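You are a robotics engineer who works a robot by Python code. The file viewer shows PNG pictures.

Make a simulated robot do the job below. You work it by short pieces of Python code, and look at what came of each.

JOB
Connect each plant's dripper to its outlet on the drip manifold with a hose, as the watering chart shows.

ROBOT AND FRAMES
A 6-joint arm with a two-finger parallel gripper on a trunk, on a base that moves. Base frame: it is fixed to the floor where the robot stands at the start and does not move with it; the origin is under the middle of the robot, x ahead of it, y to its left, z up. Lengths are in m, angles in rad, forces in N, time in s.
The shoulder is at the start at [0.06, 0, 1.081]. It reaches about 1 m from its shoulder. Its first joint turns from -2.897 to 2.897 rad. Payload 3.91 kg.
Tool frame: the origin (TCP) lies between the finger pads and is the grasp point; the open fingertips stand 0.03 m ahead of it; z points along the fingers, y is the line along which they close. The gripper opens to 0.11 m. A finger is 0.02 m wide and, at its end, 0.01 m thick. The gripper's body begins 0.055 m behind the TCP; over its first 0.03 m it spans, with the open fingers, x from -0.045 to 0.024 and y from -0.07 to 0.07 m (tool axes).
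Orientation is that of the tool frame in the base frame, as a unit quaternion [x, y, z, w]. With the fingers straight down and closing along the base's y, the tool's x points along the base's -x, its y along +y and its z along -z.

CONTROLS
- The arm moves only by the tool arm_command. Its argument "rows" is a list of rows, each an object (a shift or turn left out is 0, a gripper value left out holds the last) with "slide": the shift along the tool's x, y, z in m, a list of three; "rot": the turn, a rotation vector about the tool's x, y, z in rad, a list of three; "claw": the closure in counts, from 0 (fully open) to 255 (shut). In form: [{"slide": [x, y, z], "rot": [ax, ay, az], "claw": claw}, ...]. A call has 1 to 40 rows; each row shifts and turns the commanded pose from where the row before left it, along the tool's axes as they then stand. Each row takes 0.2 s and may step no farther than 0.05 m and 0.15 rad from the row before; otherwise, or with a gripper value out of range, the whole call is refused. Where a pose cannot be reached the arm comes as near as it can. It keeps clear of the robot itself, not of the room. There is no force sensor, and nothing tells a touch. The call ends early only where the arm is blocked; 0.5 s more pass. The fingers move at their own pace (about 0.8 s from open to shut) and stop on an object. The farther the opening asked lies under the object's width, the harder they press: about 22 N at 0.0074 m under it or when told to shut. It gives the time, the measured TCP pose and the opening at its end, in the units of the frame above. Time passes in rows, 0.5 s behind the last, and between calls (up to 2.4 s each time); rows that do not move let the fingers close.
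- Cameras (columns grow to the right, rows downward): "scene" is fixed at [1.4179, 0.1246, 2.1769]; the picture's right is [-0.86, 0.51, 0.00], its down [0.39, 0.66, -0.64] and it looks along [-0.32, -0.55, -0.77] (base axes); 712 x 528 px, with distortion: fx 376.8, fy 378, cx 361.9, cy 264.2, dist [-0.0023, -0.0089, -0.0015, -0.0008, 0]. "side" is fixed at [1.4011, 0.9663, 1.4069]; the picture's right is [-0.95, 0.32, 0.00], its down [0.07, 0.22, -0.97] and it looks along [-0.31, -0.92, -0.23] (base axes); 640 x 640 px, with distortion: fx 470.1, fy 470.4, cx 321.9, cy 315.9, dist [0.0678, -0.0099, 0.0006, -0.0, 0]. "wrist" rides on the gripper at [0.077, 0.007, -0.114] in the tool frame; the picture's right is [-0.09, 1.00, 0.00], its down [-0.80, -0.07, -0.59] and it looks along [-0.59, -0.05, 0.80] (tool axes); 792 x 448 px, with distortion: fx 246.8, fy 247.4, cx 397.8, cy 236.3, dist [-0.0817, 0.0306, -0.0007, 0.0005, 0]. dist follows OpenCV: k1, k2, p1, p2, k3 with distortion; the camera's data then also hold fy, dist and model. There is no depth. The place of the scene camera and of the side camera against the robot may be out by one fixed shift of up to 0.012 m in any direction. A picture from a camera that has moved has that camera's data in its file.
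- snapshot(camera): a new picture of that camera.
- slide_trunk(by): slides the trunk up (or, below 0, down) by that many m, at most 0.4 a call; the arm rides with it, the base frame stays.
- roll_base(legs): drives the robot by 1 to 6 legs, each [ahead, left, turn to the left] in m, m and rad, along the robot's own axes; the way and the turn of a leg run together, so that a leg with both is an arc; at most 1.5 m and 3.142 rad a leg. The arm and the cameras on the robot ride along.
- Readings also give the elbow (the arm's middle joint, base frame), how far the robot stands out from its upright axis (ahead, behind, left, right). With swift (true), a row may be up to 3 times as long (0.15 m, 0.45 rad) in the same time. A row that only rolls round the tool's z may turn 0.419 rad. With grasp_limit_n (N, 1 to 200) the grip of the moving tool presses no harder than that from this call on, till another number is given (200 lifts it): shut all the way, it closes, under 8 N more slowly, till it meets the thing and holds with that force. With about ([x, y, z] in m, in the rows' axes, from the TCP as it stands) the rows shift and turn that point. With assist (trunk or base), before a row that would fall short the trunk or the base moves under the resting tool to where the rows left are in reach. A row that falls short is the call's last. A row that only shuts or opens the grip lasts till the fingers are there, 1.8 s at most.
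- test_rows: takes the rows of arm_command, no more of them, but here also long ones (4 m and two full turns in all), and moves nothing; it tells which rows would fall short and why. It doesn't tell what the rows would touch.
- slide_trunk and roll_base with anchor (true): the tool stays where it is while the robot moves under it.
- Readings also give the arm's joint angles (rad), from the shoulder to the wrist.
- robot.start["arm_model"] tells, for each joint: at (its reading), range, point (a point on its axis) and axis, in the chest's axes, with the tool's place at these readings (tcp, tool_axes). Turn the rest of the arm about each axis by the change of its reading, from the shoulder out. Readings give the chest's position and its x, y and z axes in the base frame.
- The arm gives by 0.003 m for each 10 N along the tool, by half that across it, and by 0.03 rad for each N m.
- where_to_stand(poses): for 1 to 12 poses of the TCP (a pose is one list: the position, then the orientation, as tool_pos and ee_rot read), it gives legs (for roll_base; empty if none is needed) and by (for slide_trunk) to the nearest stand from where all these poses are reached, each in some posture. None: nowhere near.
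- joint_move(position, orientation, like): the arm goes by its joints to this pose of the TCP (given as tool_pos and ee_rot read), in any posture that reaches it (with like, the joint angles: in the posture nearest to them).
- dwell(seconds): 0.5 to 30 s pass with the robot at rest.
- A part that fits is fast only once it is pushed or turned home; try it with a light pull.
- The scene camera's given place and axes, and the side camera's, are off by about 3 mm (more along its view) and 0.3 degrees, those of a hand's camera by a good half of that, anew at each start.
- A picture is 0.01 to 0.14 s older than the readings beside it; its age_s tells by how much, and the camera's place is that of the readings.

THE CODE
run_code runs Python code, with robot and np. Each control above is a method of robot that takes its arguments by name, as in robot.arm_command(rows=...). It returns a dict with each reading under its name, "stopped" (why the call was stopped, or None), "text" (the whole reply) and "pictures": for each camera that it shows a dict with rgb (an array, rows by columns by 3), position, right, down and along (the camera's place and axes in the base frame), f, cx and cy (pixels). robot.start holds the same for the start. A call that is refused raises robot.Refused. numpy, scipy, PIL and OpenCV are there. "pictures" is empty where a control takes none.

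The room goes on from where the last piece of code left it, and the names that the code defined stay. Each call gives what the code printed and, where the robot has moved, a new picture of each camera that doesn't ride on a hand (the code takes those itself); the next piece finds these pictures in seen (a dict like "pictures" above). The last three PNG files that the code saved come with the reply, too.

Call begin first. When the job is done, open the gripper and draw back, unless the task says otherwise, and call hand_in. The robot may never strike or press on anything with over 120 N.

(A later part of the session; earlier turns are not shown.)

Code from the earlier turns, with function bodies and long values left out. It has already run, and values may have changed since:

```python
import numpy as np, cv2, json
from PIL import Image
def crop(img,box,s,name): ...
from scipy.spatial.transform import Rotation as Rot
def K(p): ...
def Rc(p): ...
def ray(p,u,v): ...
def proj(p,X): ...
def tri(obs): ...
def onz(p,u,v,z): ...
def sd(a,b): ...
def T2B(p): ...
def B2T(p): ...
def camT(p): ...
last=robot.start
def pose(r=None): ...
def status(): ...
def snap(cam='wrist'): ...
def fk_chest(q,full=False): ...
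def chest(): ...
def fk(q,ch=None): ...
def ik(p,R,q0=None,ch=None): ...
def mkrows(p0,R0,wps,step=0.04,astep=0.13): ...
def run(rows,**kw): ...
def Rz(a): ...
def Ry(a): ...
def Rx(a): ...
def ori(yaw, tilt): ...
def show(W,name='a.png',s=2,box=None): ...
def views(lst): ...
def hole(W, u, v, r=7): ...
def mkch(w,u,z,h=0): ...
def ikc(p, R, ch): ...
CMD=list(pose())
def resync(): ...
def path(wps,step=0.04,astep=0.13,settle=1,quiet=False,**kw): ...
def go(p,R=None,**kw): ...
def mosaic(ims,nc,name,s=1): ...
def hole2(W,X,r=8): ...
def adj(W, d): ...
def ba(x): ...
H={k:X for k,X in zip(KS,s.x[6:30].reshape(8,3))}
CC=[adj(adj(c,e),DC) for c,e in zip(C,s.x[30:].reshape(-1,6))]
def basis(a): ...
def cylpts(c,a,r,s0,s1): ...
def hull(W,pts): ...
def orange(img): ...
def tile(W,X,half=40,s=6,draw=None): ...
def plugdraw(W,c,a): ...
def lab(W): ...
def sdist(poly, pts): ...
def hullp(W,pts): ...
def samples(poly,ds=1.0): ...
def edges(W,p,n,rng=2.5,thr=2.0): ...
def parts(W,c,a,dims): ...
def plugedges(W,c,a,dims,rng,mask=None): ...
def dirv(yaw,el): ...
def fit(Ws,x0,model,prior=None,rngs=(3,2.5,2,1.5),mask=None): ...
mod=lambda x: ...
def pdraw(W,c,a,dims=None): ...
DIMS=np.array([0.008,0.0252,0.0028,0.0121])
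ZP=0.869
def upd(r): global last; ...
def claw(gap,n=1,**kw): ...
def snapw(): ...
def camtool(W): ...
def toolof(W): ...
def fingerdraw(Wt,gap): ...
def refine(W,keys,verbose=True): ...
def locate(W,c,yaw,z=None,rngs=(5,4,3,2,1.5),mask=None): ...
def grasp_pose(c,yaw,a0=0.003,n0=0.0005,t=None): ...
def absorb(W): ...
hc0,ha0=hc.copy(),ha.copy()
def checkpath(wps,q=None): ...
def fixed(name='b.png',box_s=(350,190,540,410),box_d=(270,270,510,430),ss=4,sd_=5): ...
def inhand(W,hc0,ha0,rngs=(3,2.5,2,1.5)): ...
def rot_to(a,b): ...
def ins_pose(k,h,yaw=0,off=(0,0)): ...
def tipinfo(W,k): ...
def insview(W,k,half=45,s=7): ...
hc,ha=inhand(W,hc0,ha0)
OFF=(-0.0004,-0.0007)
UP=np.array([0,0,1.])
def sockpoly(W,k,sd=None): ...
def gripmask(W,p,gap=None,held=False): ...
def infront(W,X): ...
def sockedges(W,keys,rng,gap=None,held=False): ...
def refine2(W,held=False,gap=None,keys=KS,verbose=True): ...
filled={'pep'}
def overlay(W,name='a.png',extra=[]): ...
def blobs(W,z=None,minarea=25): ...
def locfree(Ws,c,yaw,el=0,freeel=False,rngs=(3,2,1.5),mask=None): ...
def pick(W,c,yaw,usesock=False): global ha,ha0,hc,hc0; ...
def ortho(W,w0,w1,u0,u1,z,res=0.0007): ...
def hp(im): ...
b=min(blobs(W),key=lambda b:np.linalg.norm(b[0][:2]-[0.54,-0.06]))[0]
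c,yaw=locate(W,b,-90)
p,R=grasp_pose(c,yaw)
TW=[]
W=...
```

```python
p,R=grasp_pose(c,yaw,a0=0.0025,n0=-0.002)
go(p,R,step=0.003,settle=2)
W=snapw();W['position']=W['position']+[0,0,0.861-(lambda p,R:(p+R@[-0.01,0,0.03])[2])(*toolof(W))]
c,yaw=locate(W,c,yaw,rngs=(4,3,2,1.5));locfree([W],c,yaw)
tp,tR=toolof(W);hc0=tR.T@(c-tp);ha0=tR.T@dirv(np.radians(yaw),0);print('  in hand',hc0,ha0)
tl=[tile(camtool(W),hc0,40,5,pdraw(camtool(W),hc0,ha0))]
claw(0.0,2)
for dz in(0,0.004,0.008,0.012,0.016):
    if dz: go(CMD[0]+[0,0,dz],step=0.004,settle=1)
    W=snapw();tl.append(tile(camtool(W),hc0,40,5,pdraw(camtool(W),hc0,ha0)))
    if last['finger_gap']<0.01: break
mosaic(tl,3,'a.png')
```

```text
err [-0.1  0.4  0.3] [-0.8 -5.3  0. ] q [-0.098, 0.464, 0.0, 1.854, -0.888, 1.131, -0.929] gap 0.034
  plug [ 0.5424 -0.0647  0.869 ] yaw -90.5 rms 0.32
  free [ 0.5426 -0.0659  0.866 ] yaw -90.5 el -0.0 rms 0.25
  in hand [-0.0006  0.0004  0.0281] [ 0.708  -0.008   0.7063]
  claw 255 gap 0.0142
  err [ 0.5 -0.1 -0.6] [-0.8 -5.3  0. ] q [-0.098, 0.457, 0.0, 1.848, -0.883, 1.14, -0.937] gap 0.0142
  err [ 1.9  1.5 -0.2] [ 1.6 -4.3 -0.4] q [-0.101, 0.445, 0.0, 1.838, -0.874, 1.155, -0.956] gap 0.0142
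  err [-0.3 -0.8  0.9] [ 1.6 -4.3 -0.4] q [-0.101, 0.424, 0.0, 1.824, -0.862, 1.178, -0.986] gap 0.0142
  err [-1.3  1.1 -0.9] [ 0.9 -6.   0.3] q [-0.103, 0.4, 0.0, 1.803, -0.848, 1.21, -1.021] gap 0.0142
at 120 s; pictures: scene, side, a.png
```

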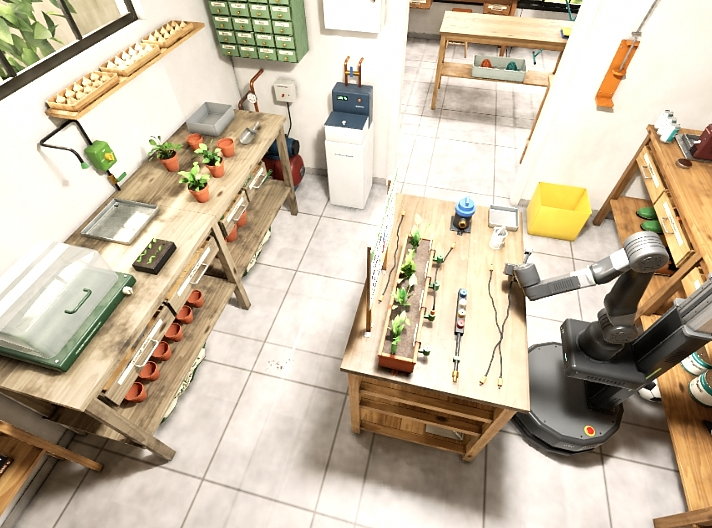

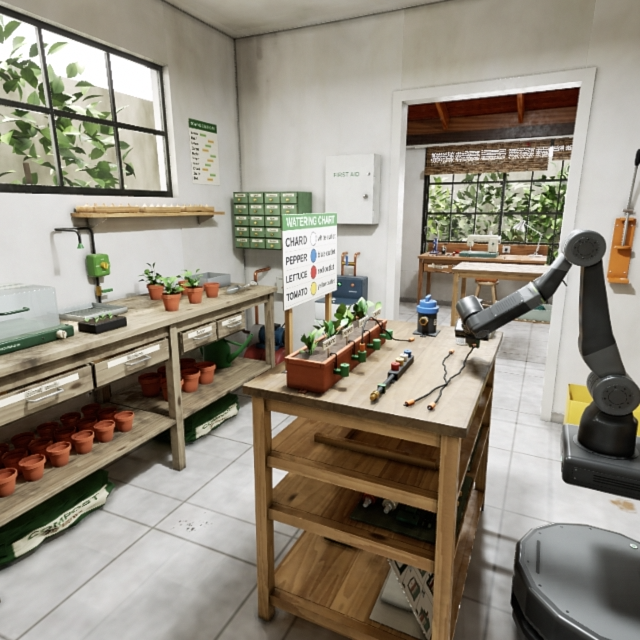

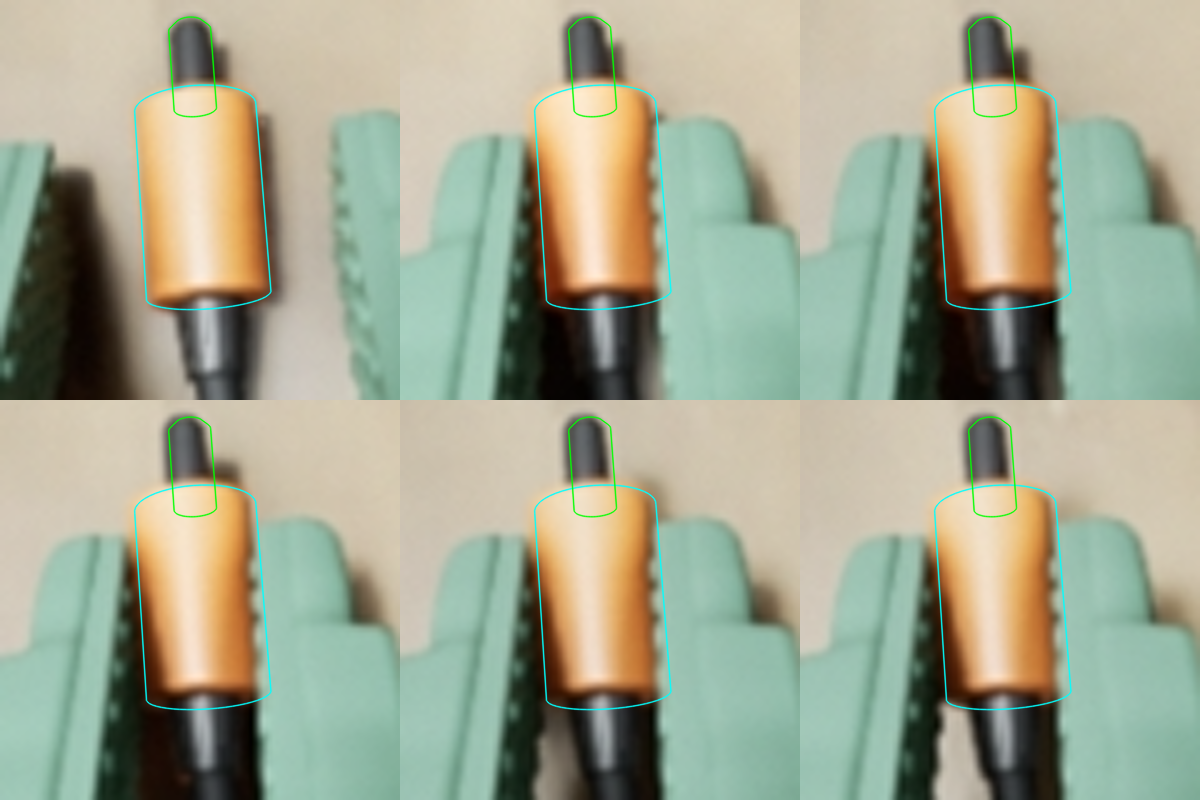

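```python
hc,ha=inhand(W,hc0,ha0)
p,R=ins_pose('let',0.02)
wps=[([0.56,-0.03,0.99],ori(90,-25)),([0.62,0.0,1.03],ori(80,10)),([0.70,0.05,1.03],ori(40,35)),(p+[-0.06,0,0],R)]
checkpath(wps+[(p,R)])
path(wps,step=0.02,astep=0.1,settle=3)
W=refine2(snapw(),True);overlay(W);S,D=fixed();_=inhand(W,hc0,ha0)
```

```text
inhand [-0.3 -0.6 28.4] shift [ 0.44 -0.55] rms 0.2
  chk [ 0.56 -0.03  0.99] [-0.04  0.32  0.    1.53 -0.45  1.33 -1.42] err 0.0 j6 1.22 1.33
  chk [0.62 0.   1.03] [ 0.14  0.44  0.    1.1   0.17  1.59 -1.53] err 0.0 j6 1.36 1.59
  chk [0.7  0.05 1.03] [ 0.14  0.43  0.    1.15  0.48  1.16 -0.94] err 0.0 j6 1.16 1.56
  chk [0.777 0.111 1.001] [-0.15  0.5   0.    1.34 -0.21  0.54  0.28] err 0.0 j6 0.54 1.07
  chk [0.837 0.111 1.001] [-0.13  0.63  0.    1.13 -0.17  0.61  0.23] err 0.0 j6 0.55 0.61
  err [-0.2 -1.5  0.6] [ 2.9 -9.3  0.1] q [-0.148, 0.489, 0.0, 1.347, -0.209, 0.525, 0.286] gap 0.0147
  refine2 {'blue': 84, 'wh': 69, 'yel': 61, 'cha': 90, 'let': 84, 'pep': 84, 'tom': 141} [-0.3  1.7  0.1  1.6  1.   1. ] med 0.21
  inhand [ 0.  -0.3 28.7] shift [ 0.84 -0.26] rms 0.47
at 129 s; pictures: scene, side, a.png, b.png
```

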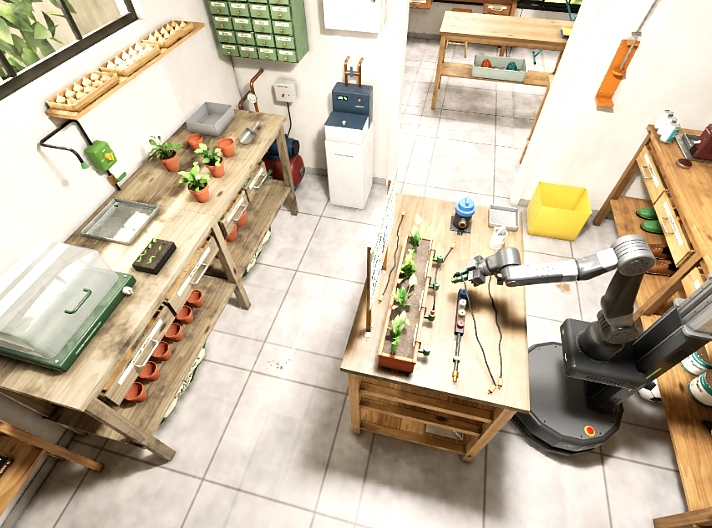

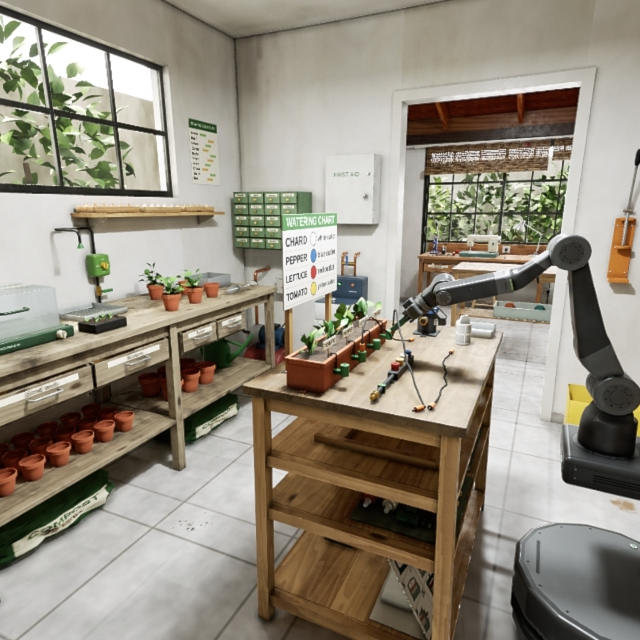

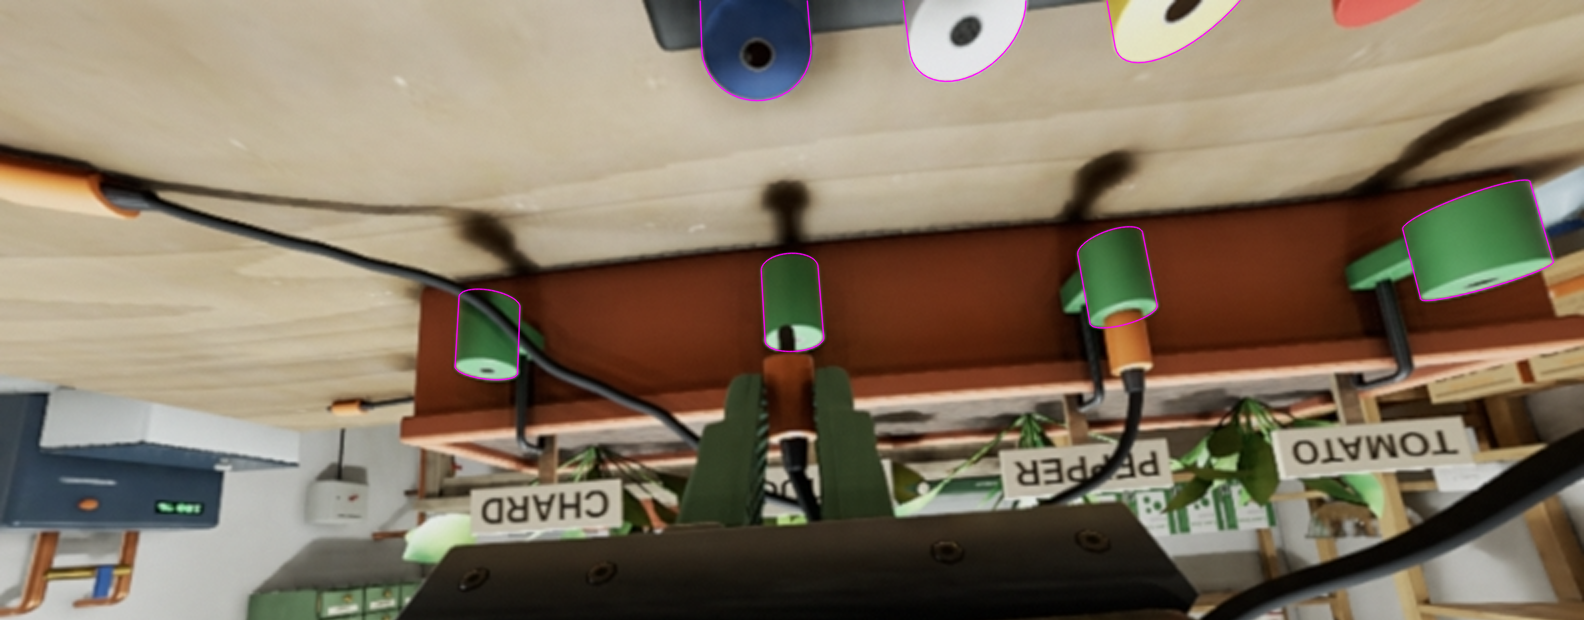

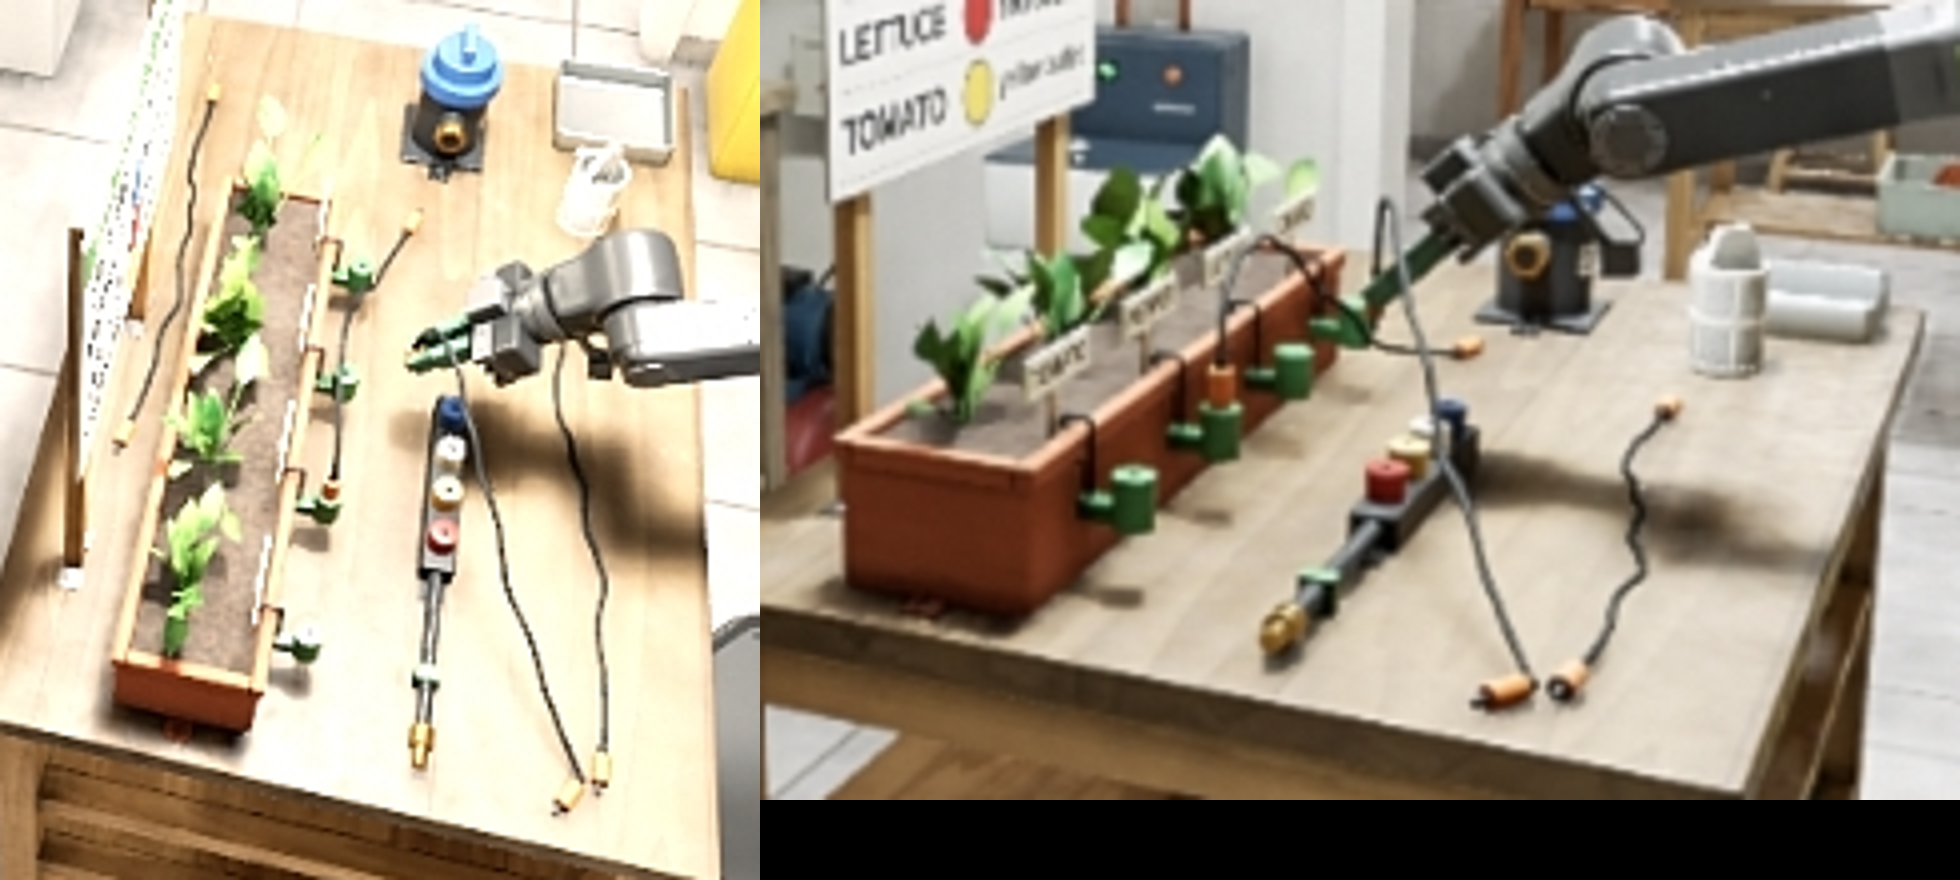

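```python
def align(k,yaw=0,h=0.005,n=3,tol=0.0005):
    global W,OFF
    OFF=np.zeros(2)
    for i in range(n):
        go(*ins_pose(k,h,yaw,OFF),step=0.005,settle=3,quiet=True)
        W=refine2(snapw(),True);t=tipinfo(W,k)
        if np.linalg.norm(t[:2])<tol: break
        if i<n-1: OFF=OFF-0.7*t[:2]
    return t
absorb(W)
p,R=ins_pose('let',0.010)
path([(p+[-0.04,0,0],R),(p,R)],step=0.01,settle=3)
W=refine2(snapw(),True);tipinfo(W,'let');absorb(W);_=inhand(W,hc0,ha0)
align('let')
Image.fromarray(insview(W,'let')).save('a.png');overlay(W,'c.png');S,D=fixed()
```

```text
err [-2.1  0.7 -0.8] [-1.8  2.4 -0.2] q [-0.136, 0.625, 0.0, 1.154, -0.175, 0.586, 0.239] gap 0.0147
  refine2 {'cha': 125, 'let': 127, 'pep': 118} [ 0.   0.8  0.9 -1.1  0.9 -0.1] med 0.19
  tip-hole mm [-0.28  0.41 10.34] axis [-0.001 -0.002 -1.   ]
  inhand [ 0.1 -0.2 28.8] shift [ 0.93 -0.19] rms 0.48
  refine2 {'cha': 124, 'let': 119, 'pep': 117} [ 0.1  0.6  1.2 -0.8  0.4  0.1] med 0.16
  tip-hole mm [0.49 0.39 4.17] axis [ 0.002 -0.002 -1.   ]
  refine2 {'cha': 124, 'let': 119, 'pep': 121} [ 0.1  0.6  1.2 -0.7  0.5  0.1] med 0.18
  tip-hole mm [0.46 0.39 4.17] axis [ 0.001 -0.002 -1.   ]
  refine2 {'cha': 123, 'let': 119, 'pep': 120} [ 0.1  0.5  1.2 -0.8  0.6  0.1] med 0.17
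  tip-hole mm [0.48 0.39 4.16] axis [ 0.001 -0.002 -1.   ]
at 135 s; pictures: scene, side, a.png, c.png, b.png
```

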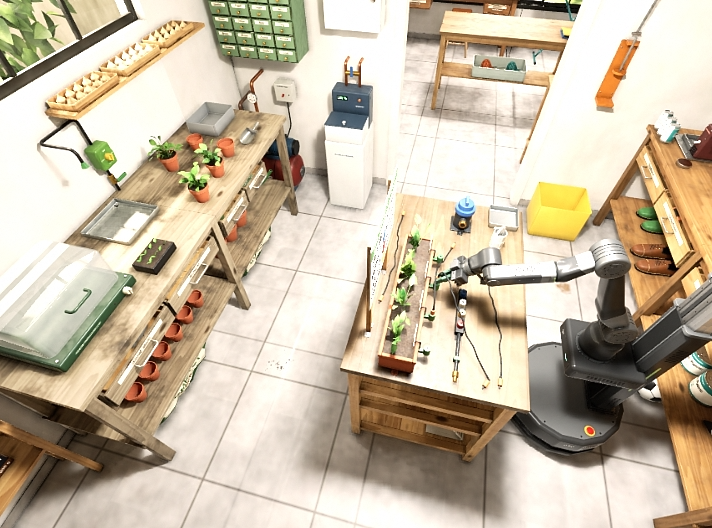

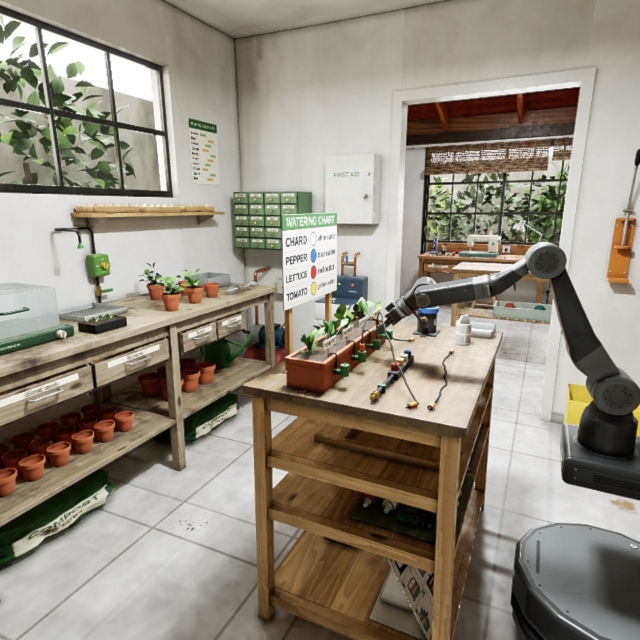

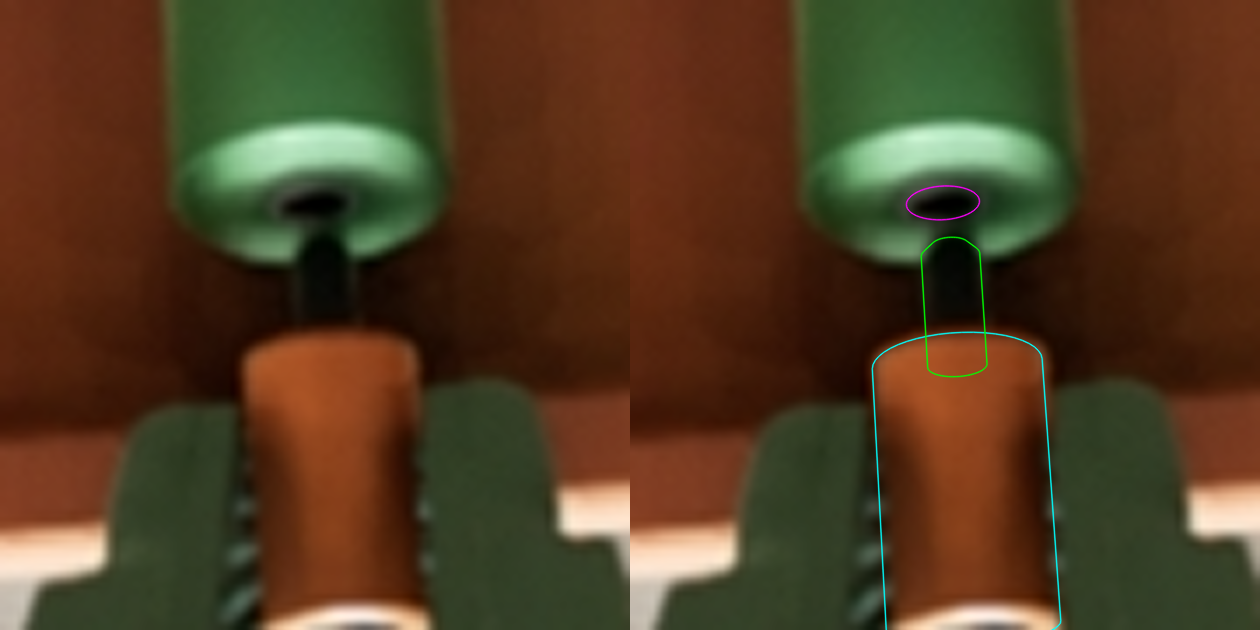

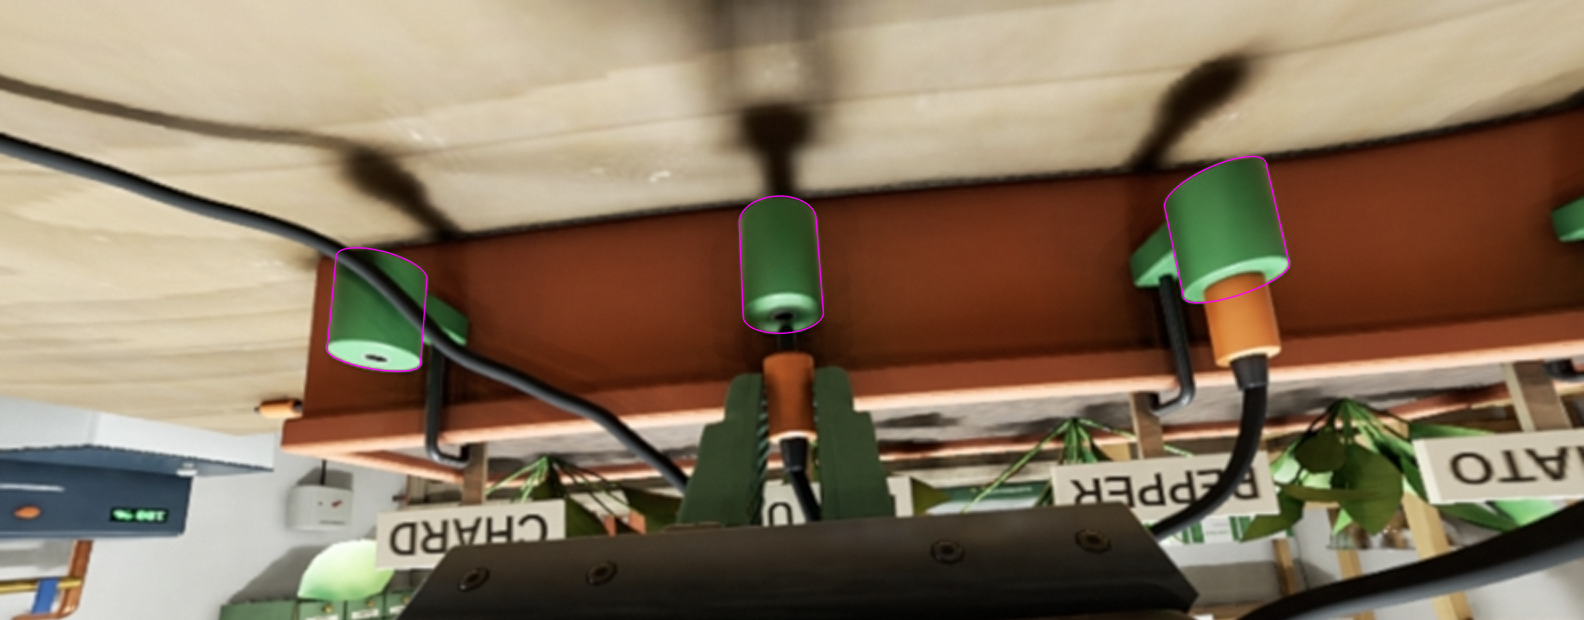

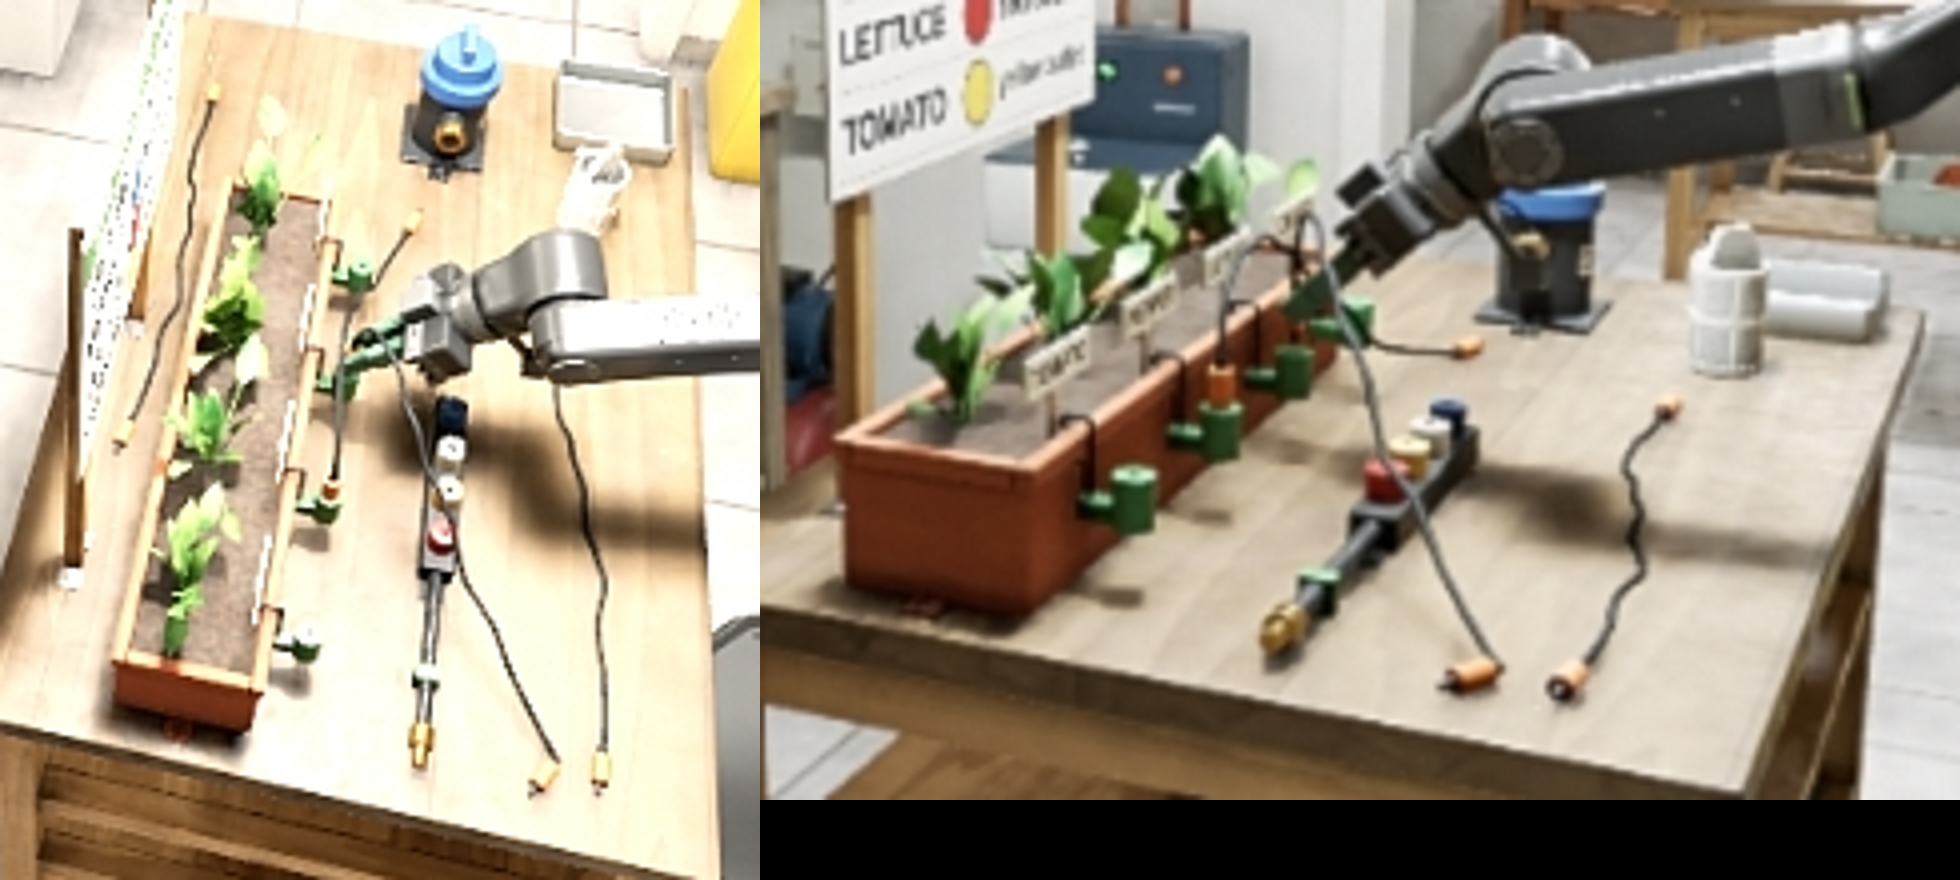

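```python
def push(k,yaw,hs):
    global W
    vs=[]
    for h in hs:
        go(*ins_pose(k,h,yaw,OFF),step=0.002,settle=3,quiet=True)
        W=refine2(snapw(),True,verbose=False);print('h',h,'gap',last['finger_gap'],end='');t=tipinfo(W,k);vs.append(insview(W,k,35,5))
        if h>-0.006 and t[2]-h>0.0022: print('lagging');break
    return vs,t
OFF=np.array([-0.0004,-0.0004])
vs,t=push('let',0,[-0.004])
if t[2]<-0.0025:
    v2,t=push('let',0,[-0.010,-0.016,-0.0195]);vs+=v2
mosaic(vs,2,'a.png')
```

```text
h -0.004 gap 0.0147  tip-hole mm [ 1.26 -0.2  -3.28] axis [ 0.002 -0.001 -1.   ]
h -0.01 gap 0.0147  tip-hole mm [ 1.26 -0.2  -6.86] axis [ 0.013 -0.001 -1.   ]
h -0.016 gap 0.0147  tip-hole mm [  1.27  -0.26 -11.86] axis [ 0.015 -0.    -1.   ]
h -0.0195 gap 0.0147  tip-hole mm [  1.33  -0.23 -12.34] axis [ 0.02  0.   -1.  ]
at 141 s; pictures: scene, side, a.png
```

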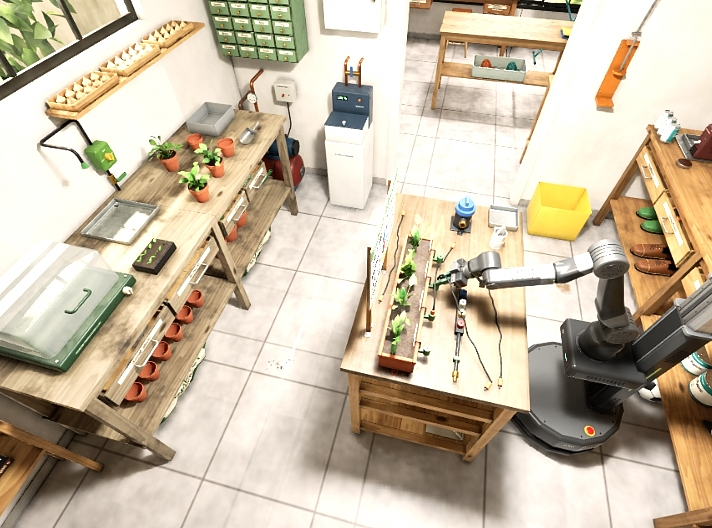

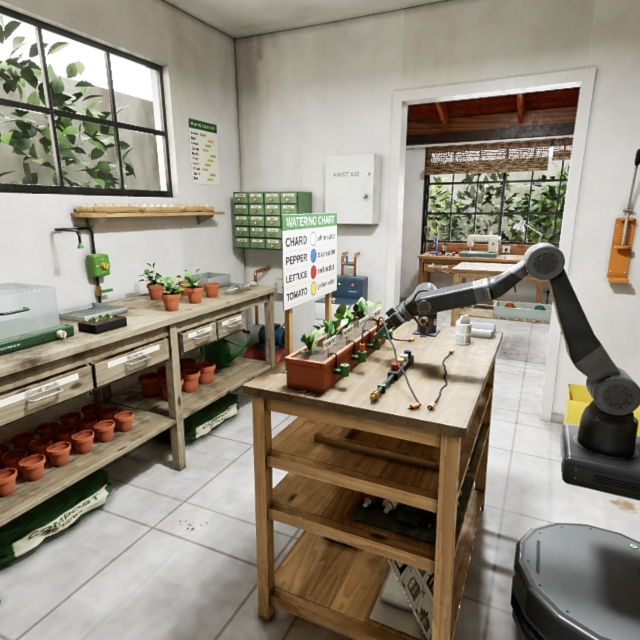

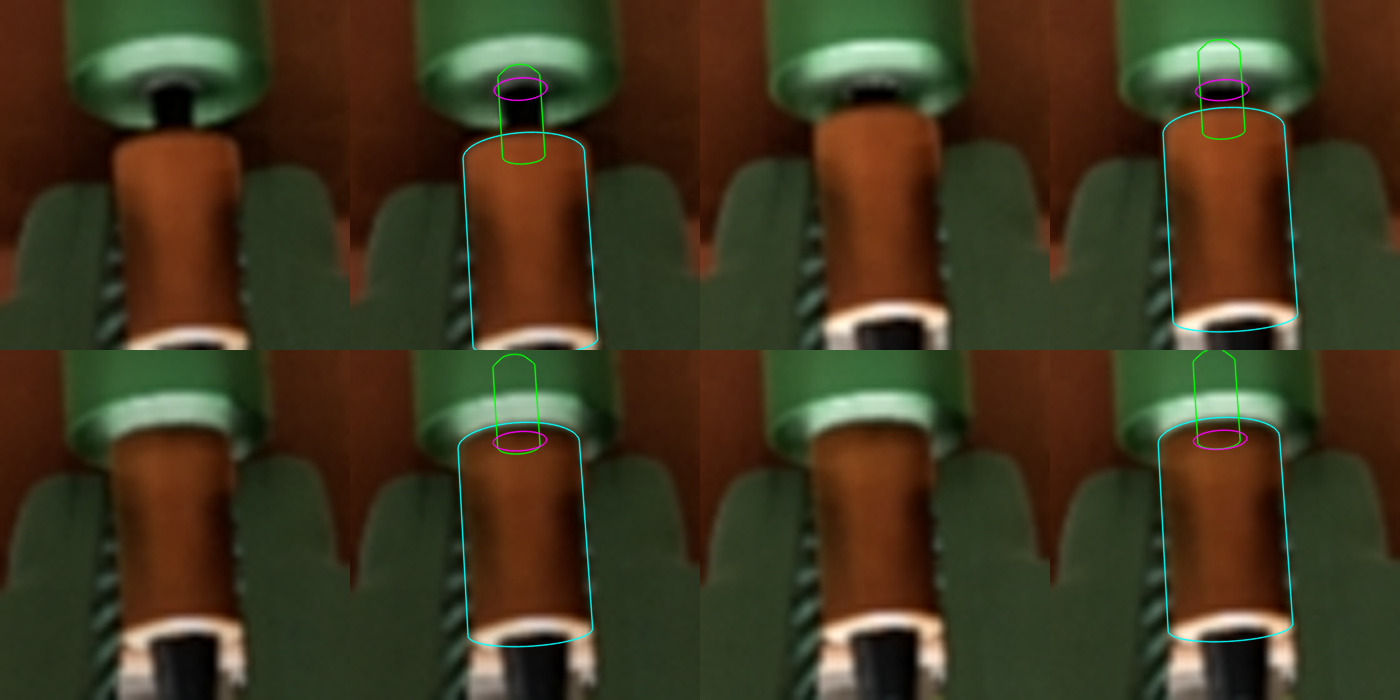

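```python
def finish(k,yaw=0,back=(0.05,0.025)):
    global W
    vs,t=push(k,yaw,[-0.009])
    if t[2]>-0.0112: 
        mosaic(vs,1,'a.png');raise RuntimeError('came up')
    go(*ins_pose(k,-0.0135,yaw,OFF),step=0.002,settle=2,quiet=True)
    claw(0.030,1);filled.add(k)
    go(CMD[0]-back[0]*dirv(np.radians(yaw),0)+[0,0,back[1]],step=0.015,settle=2)
    W=refine2(snapw());seat(W,k,vs[0])
def seat(W,k,extra=None):
    c=H[k]+[0,0,DIMS[1]/2];a=-UP
    im=np.hstack([tile(W,c,35,5),tile(W,c,35,5,pdraw(W,c,a)[:1])])
    Image.fromarray(im if extra is None else np.hstack([extra,im])).save('a.png')
finish('let');show(W,'c.png');S,D=fixed()
```

```text
h -0.009 gap 0.0147  tip-hole mm [  1.17  -0.3  -12.28] axis [ 0.001 -0.002 -1.   ]
  claw 185 gap 0.0305
  err [-0.8 -1.1  0.7] [2.3 2.1 1.5] q [-0.143, 0.517, 0.0, 1.321, -0.195, 0.532, 0.274] gap 0.0305
  refine2 {'blue': 85, 'wh': 70, 'cha': 94, 'let': 83, 'pep': 87, 'tom': 99} [-0.1 -0.2  1.2  1.5  1.5 -0.3] med 0.18
at 146 s; pictures: scene, side, a.png, c.png, b.png
```

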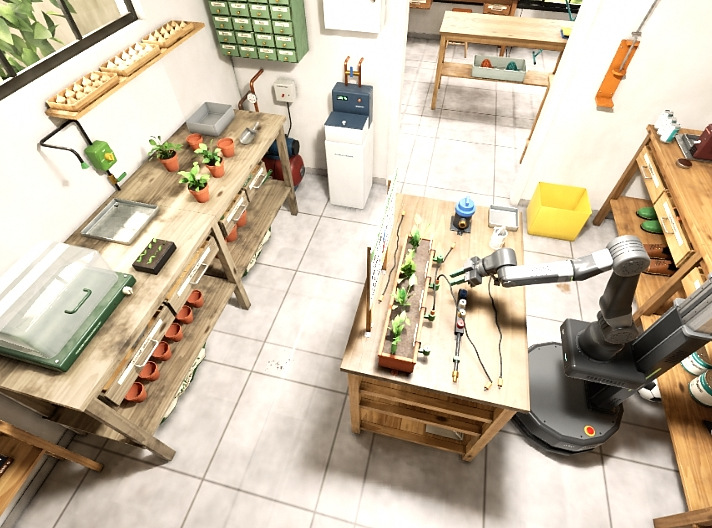

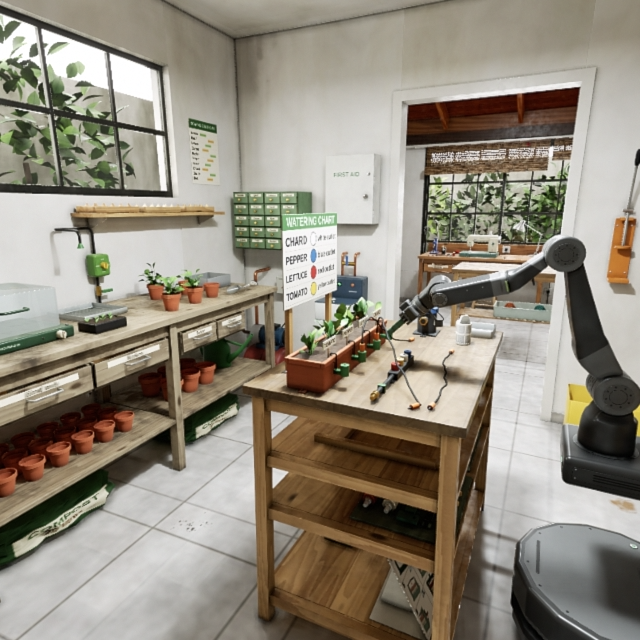

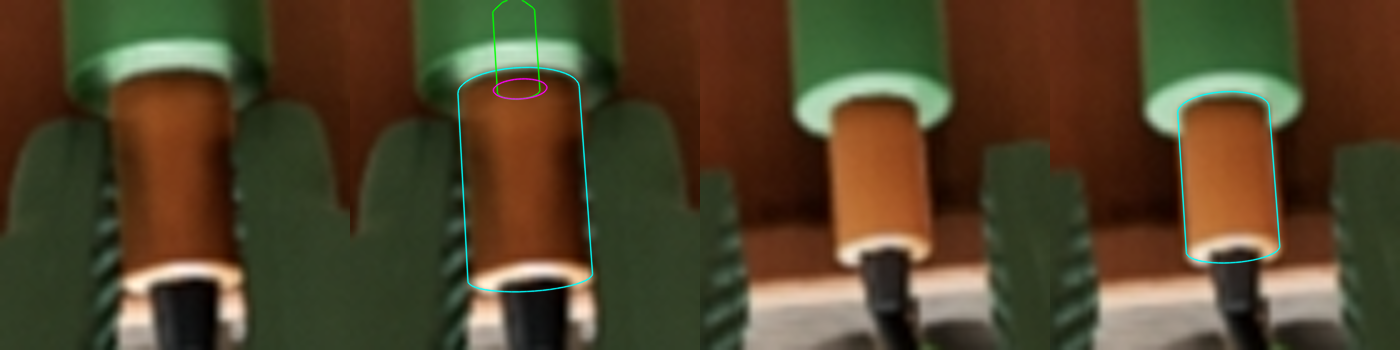

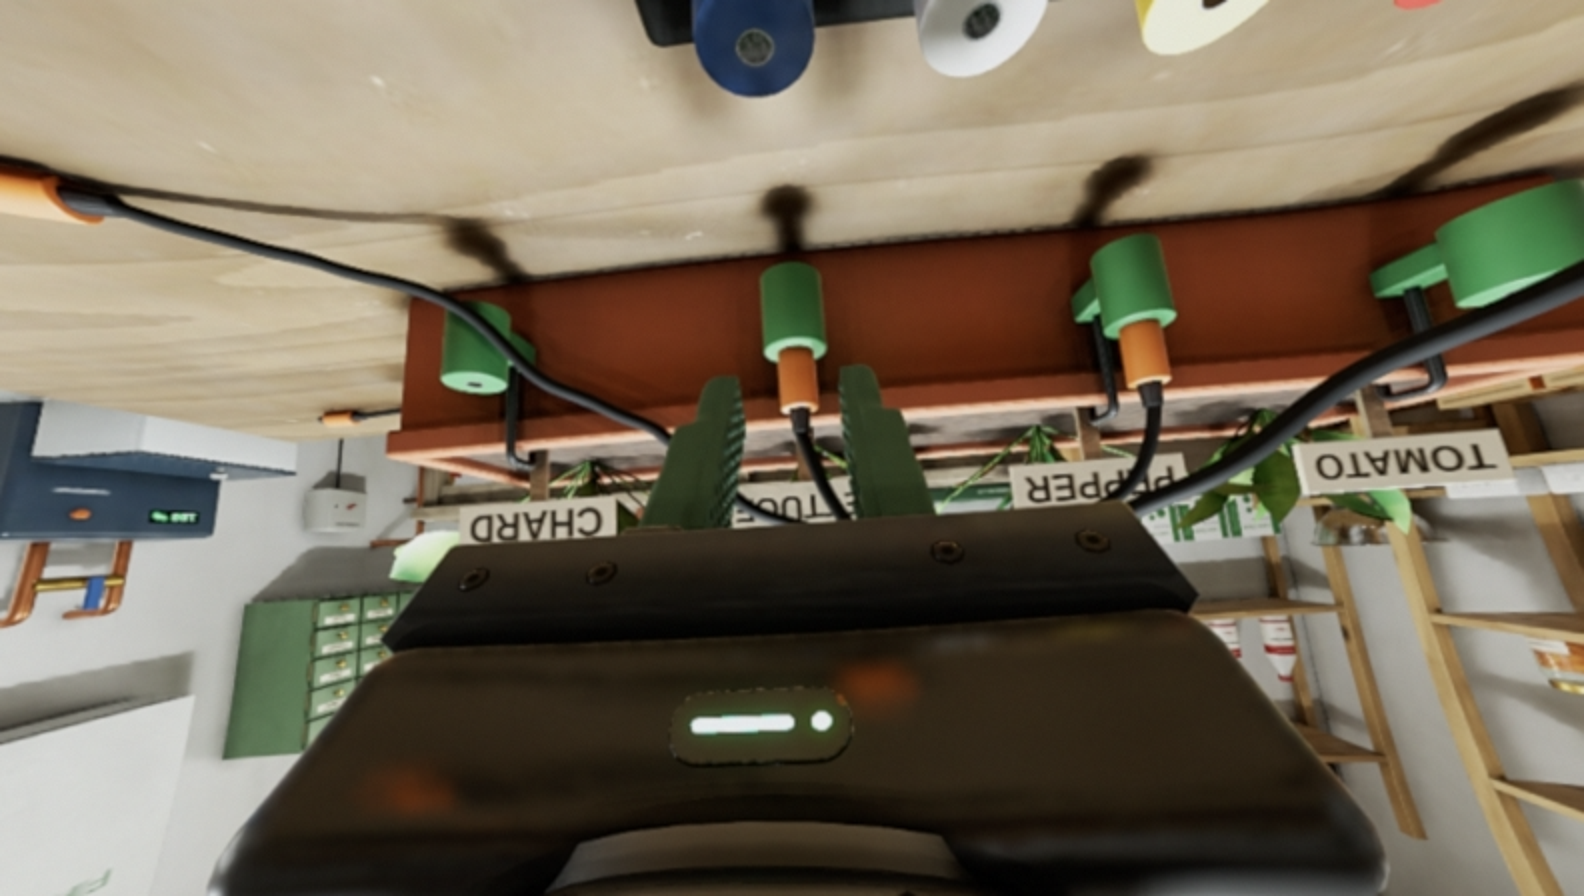

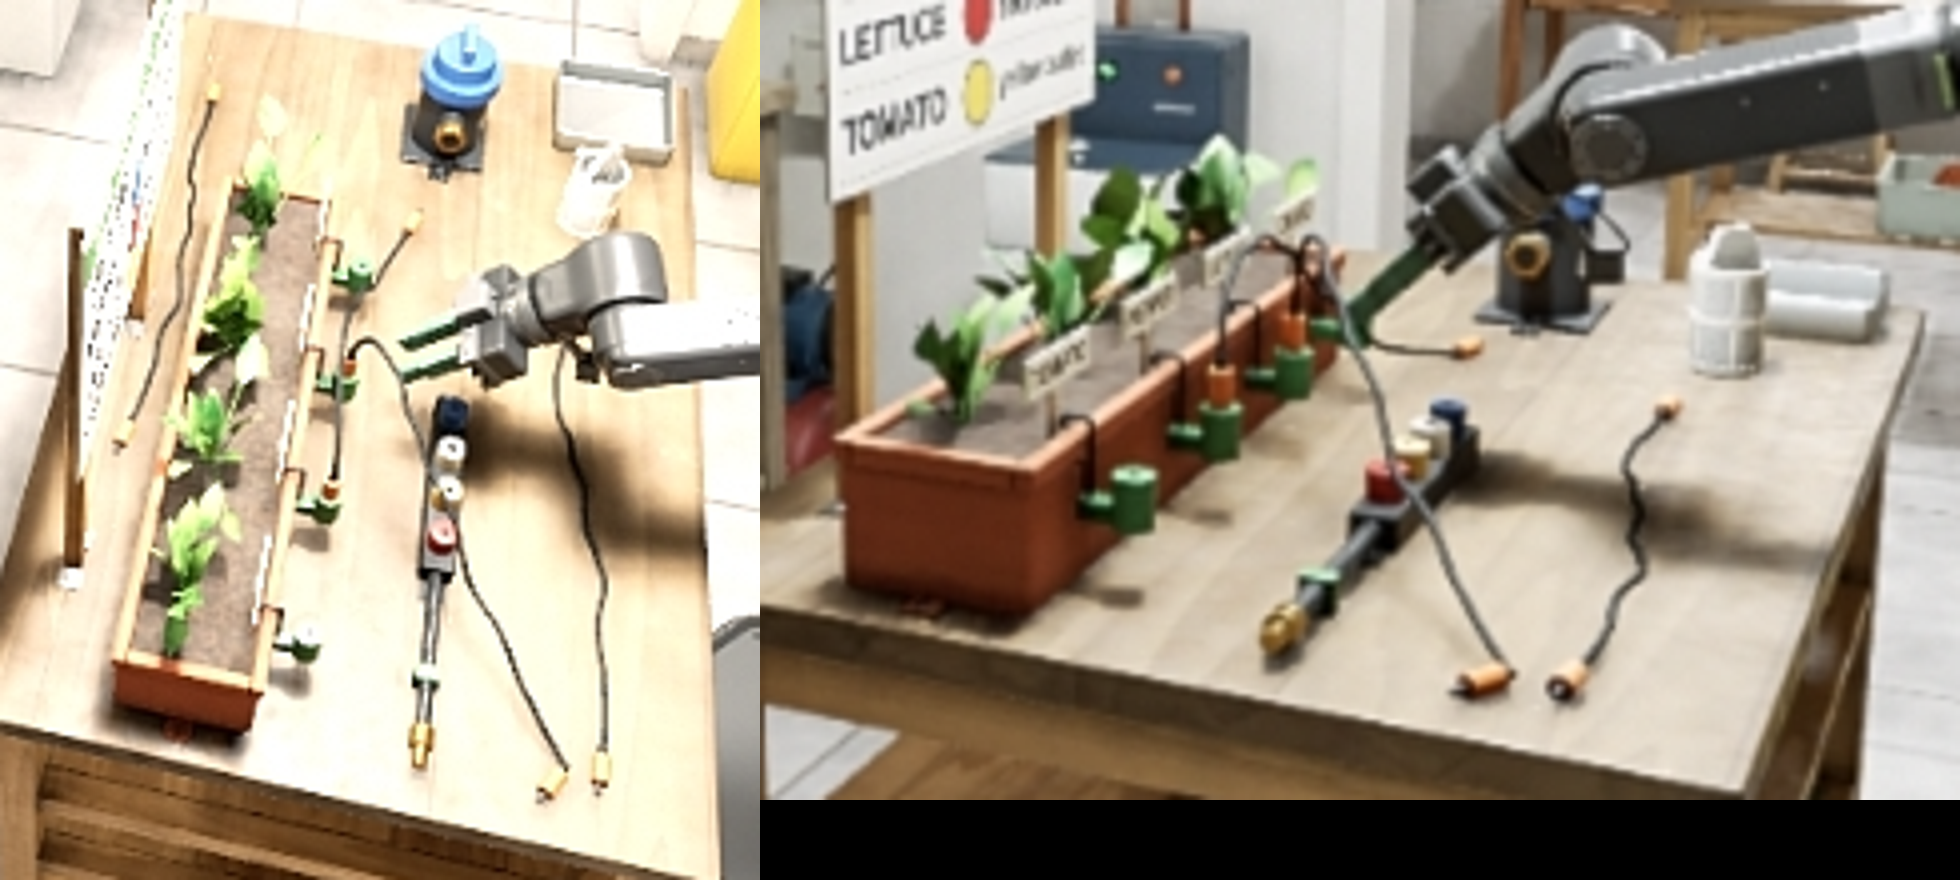

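```python
p,R=grasp_pose([0.625,0.465,ZP],55)
wps=[([0.68,0.11,1.05],ori(0,35)),([0.60,0.30,1.08],ori(-50,0)),([0.62,0.42,1.03],ori(-100,-10))]
checkpath(wps+[(p+[0,0,0.07],R),(p,R)])
path(wps,settle=2)
Wa=refine2(snapw());show(Wa,'a.png')
go(p+[0,0,0.08],R,settle=2)
W=snapw();show(W,'b.png')
print(blobs(W))
```

```text
chk [0.68 0.11 1.05] [-0.17  0.29  0.    1.38 -0.13  0.87  0.23] err 0.0 j6 0.57 0.87
  chk [0.6  0.3  1.08] [-0.53  0.46  0.    0.96 -0.    1.73  1.4 ] err 0.0 j6 0.98 1.73
  chk [0.62 0.42 1.03] [-0.65  0.58  0.    0.89  0.12  1.53  2.4 ] err 0.0 j6 1.53 1.71
  chk [0.615 0.45  0.961] [-0.65  0.44  0.    1.42  0.41  0.56  2.56] err 0.0 j6 0.56 1.42
  chk [0.615 0.45  0.891] [-0.64  0.53  0.    1.49  0.56  0.43  2.39] err 0.0 j6 0.43 0.54
  err [-1.7  0.5 -1.3] [-0.5  7.3 -1.3] q [-0.646, 0.578, 0.0, 0.906, 0.124, 1.534, 2.396] gap 0.0305
  refine2 {'tom': 128} [-0.1 -0.5 -0.   0.3 -0.2 -0.8] med 0.28
  err [-2.3  0.2 -0.3] [3.7 0.6 0.1] q [-0.651, 0.419, 0.0, 1.419, 0.41, 0.578, 2.574] gap 0.0305
[(array([1.0275, 0.4259, 0.869 ]), np.int32(125)), (array([1.0295, 0.3857, 0.869 ]), np.int32(206)), (array([0.8449, 0.4333, 0.869 ]), np.int32(46)), (array([0.744 , 0.4712, 0.869 ]), np.int32(509)), (array([0.6227, 0.4715, 0.869 ]), np.int32(481)), (array([0.5836, 0.4572, 0.869 ]), np.int32(189)), (array([0.756 , 0.1873, 0.869 ]), np.int32(1164)), (array([0.2665, 0.4845, 0.869 ]), np.int32(54))]
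at 153 s; pictures: scene, side, a.png, b.png
```

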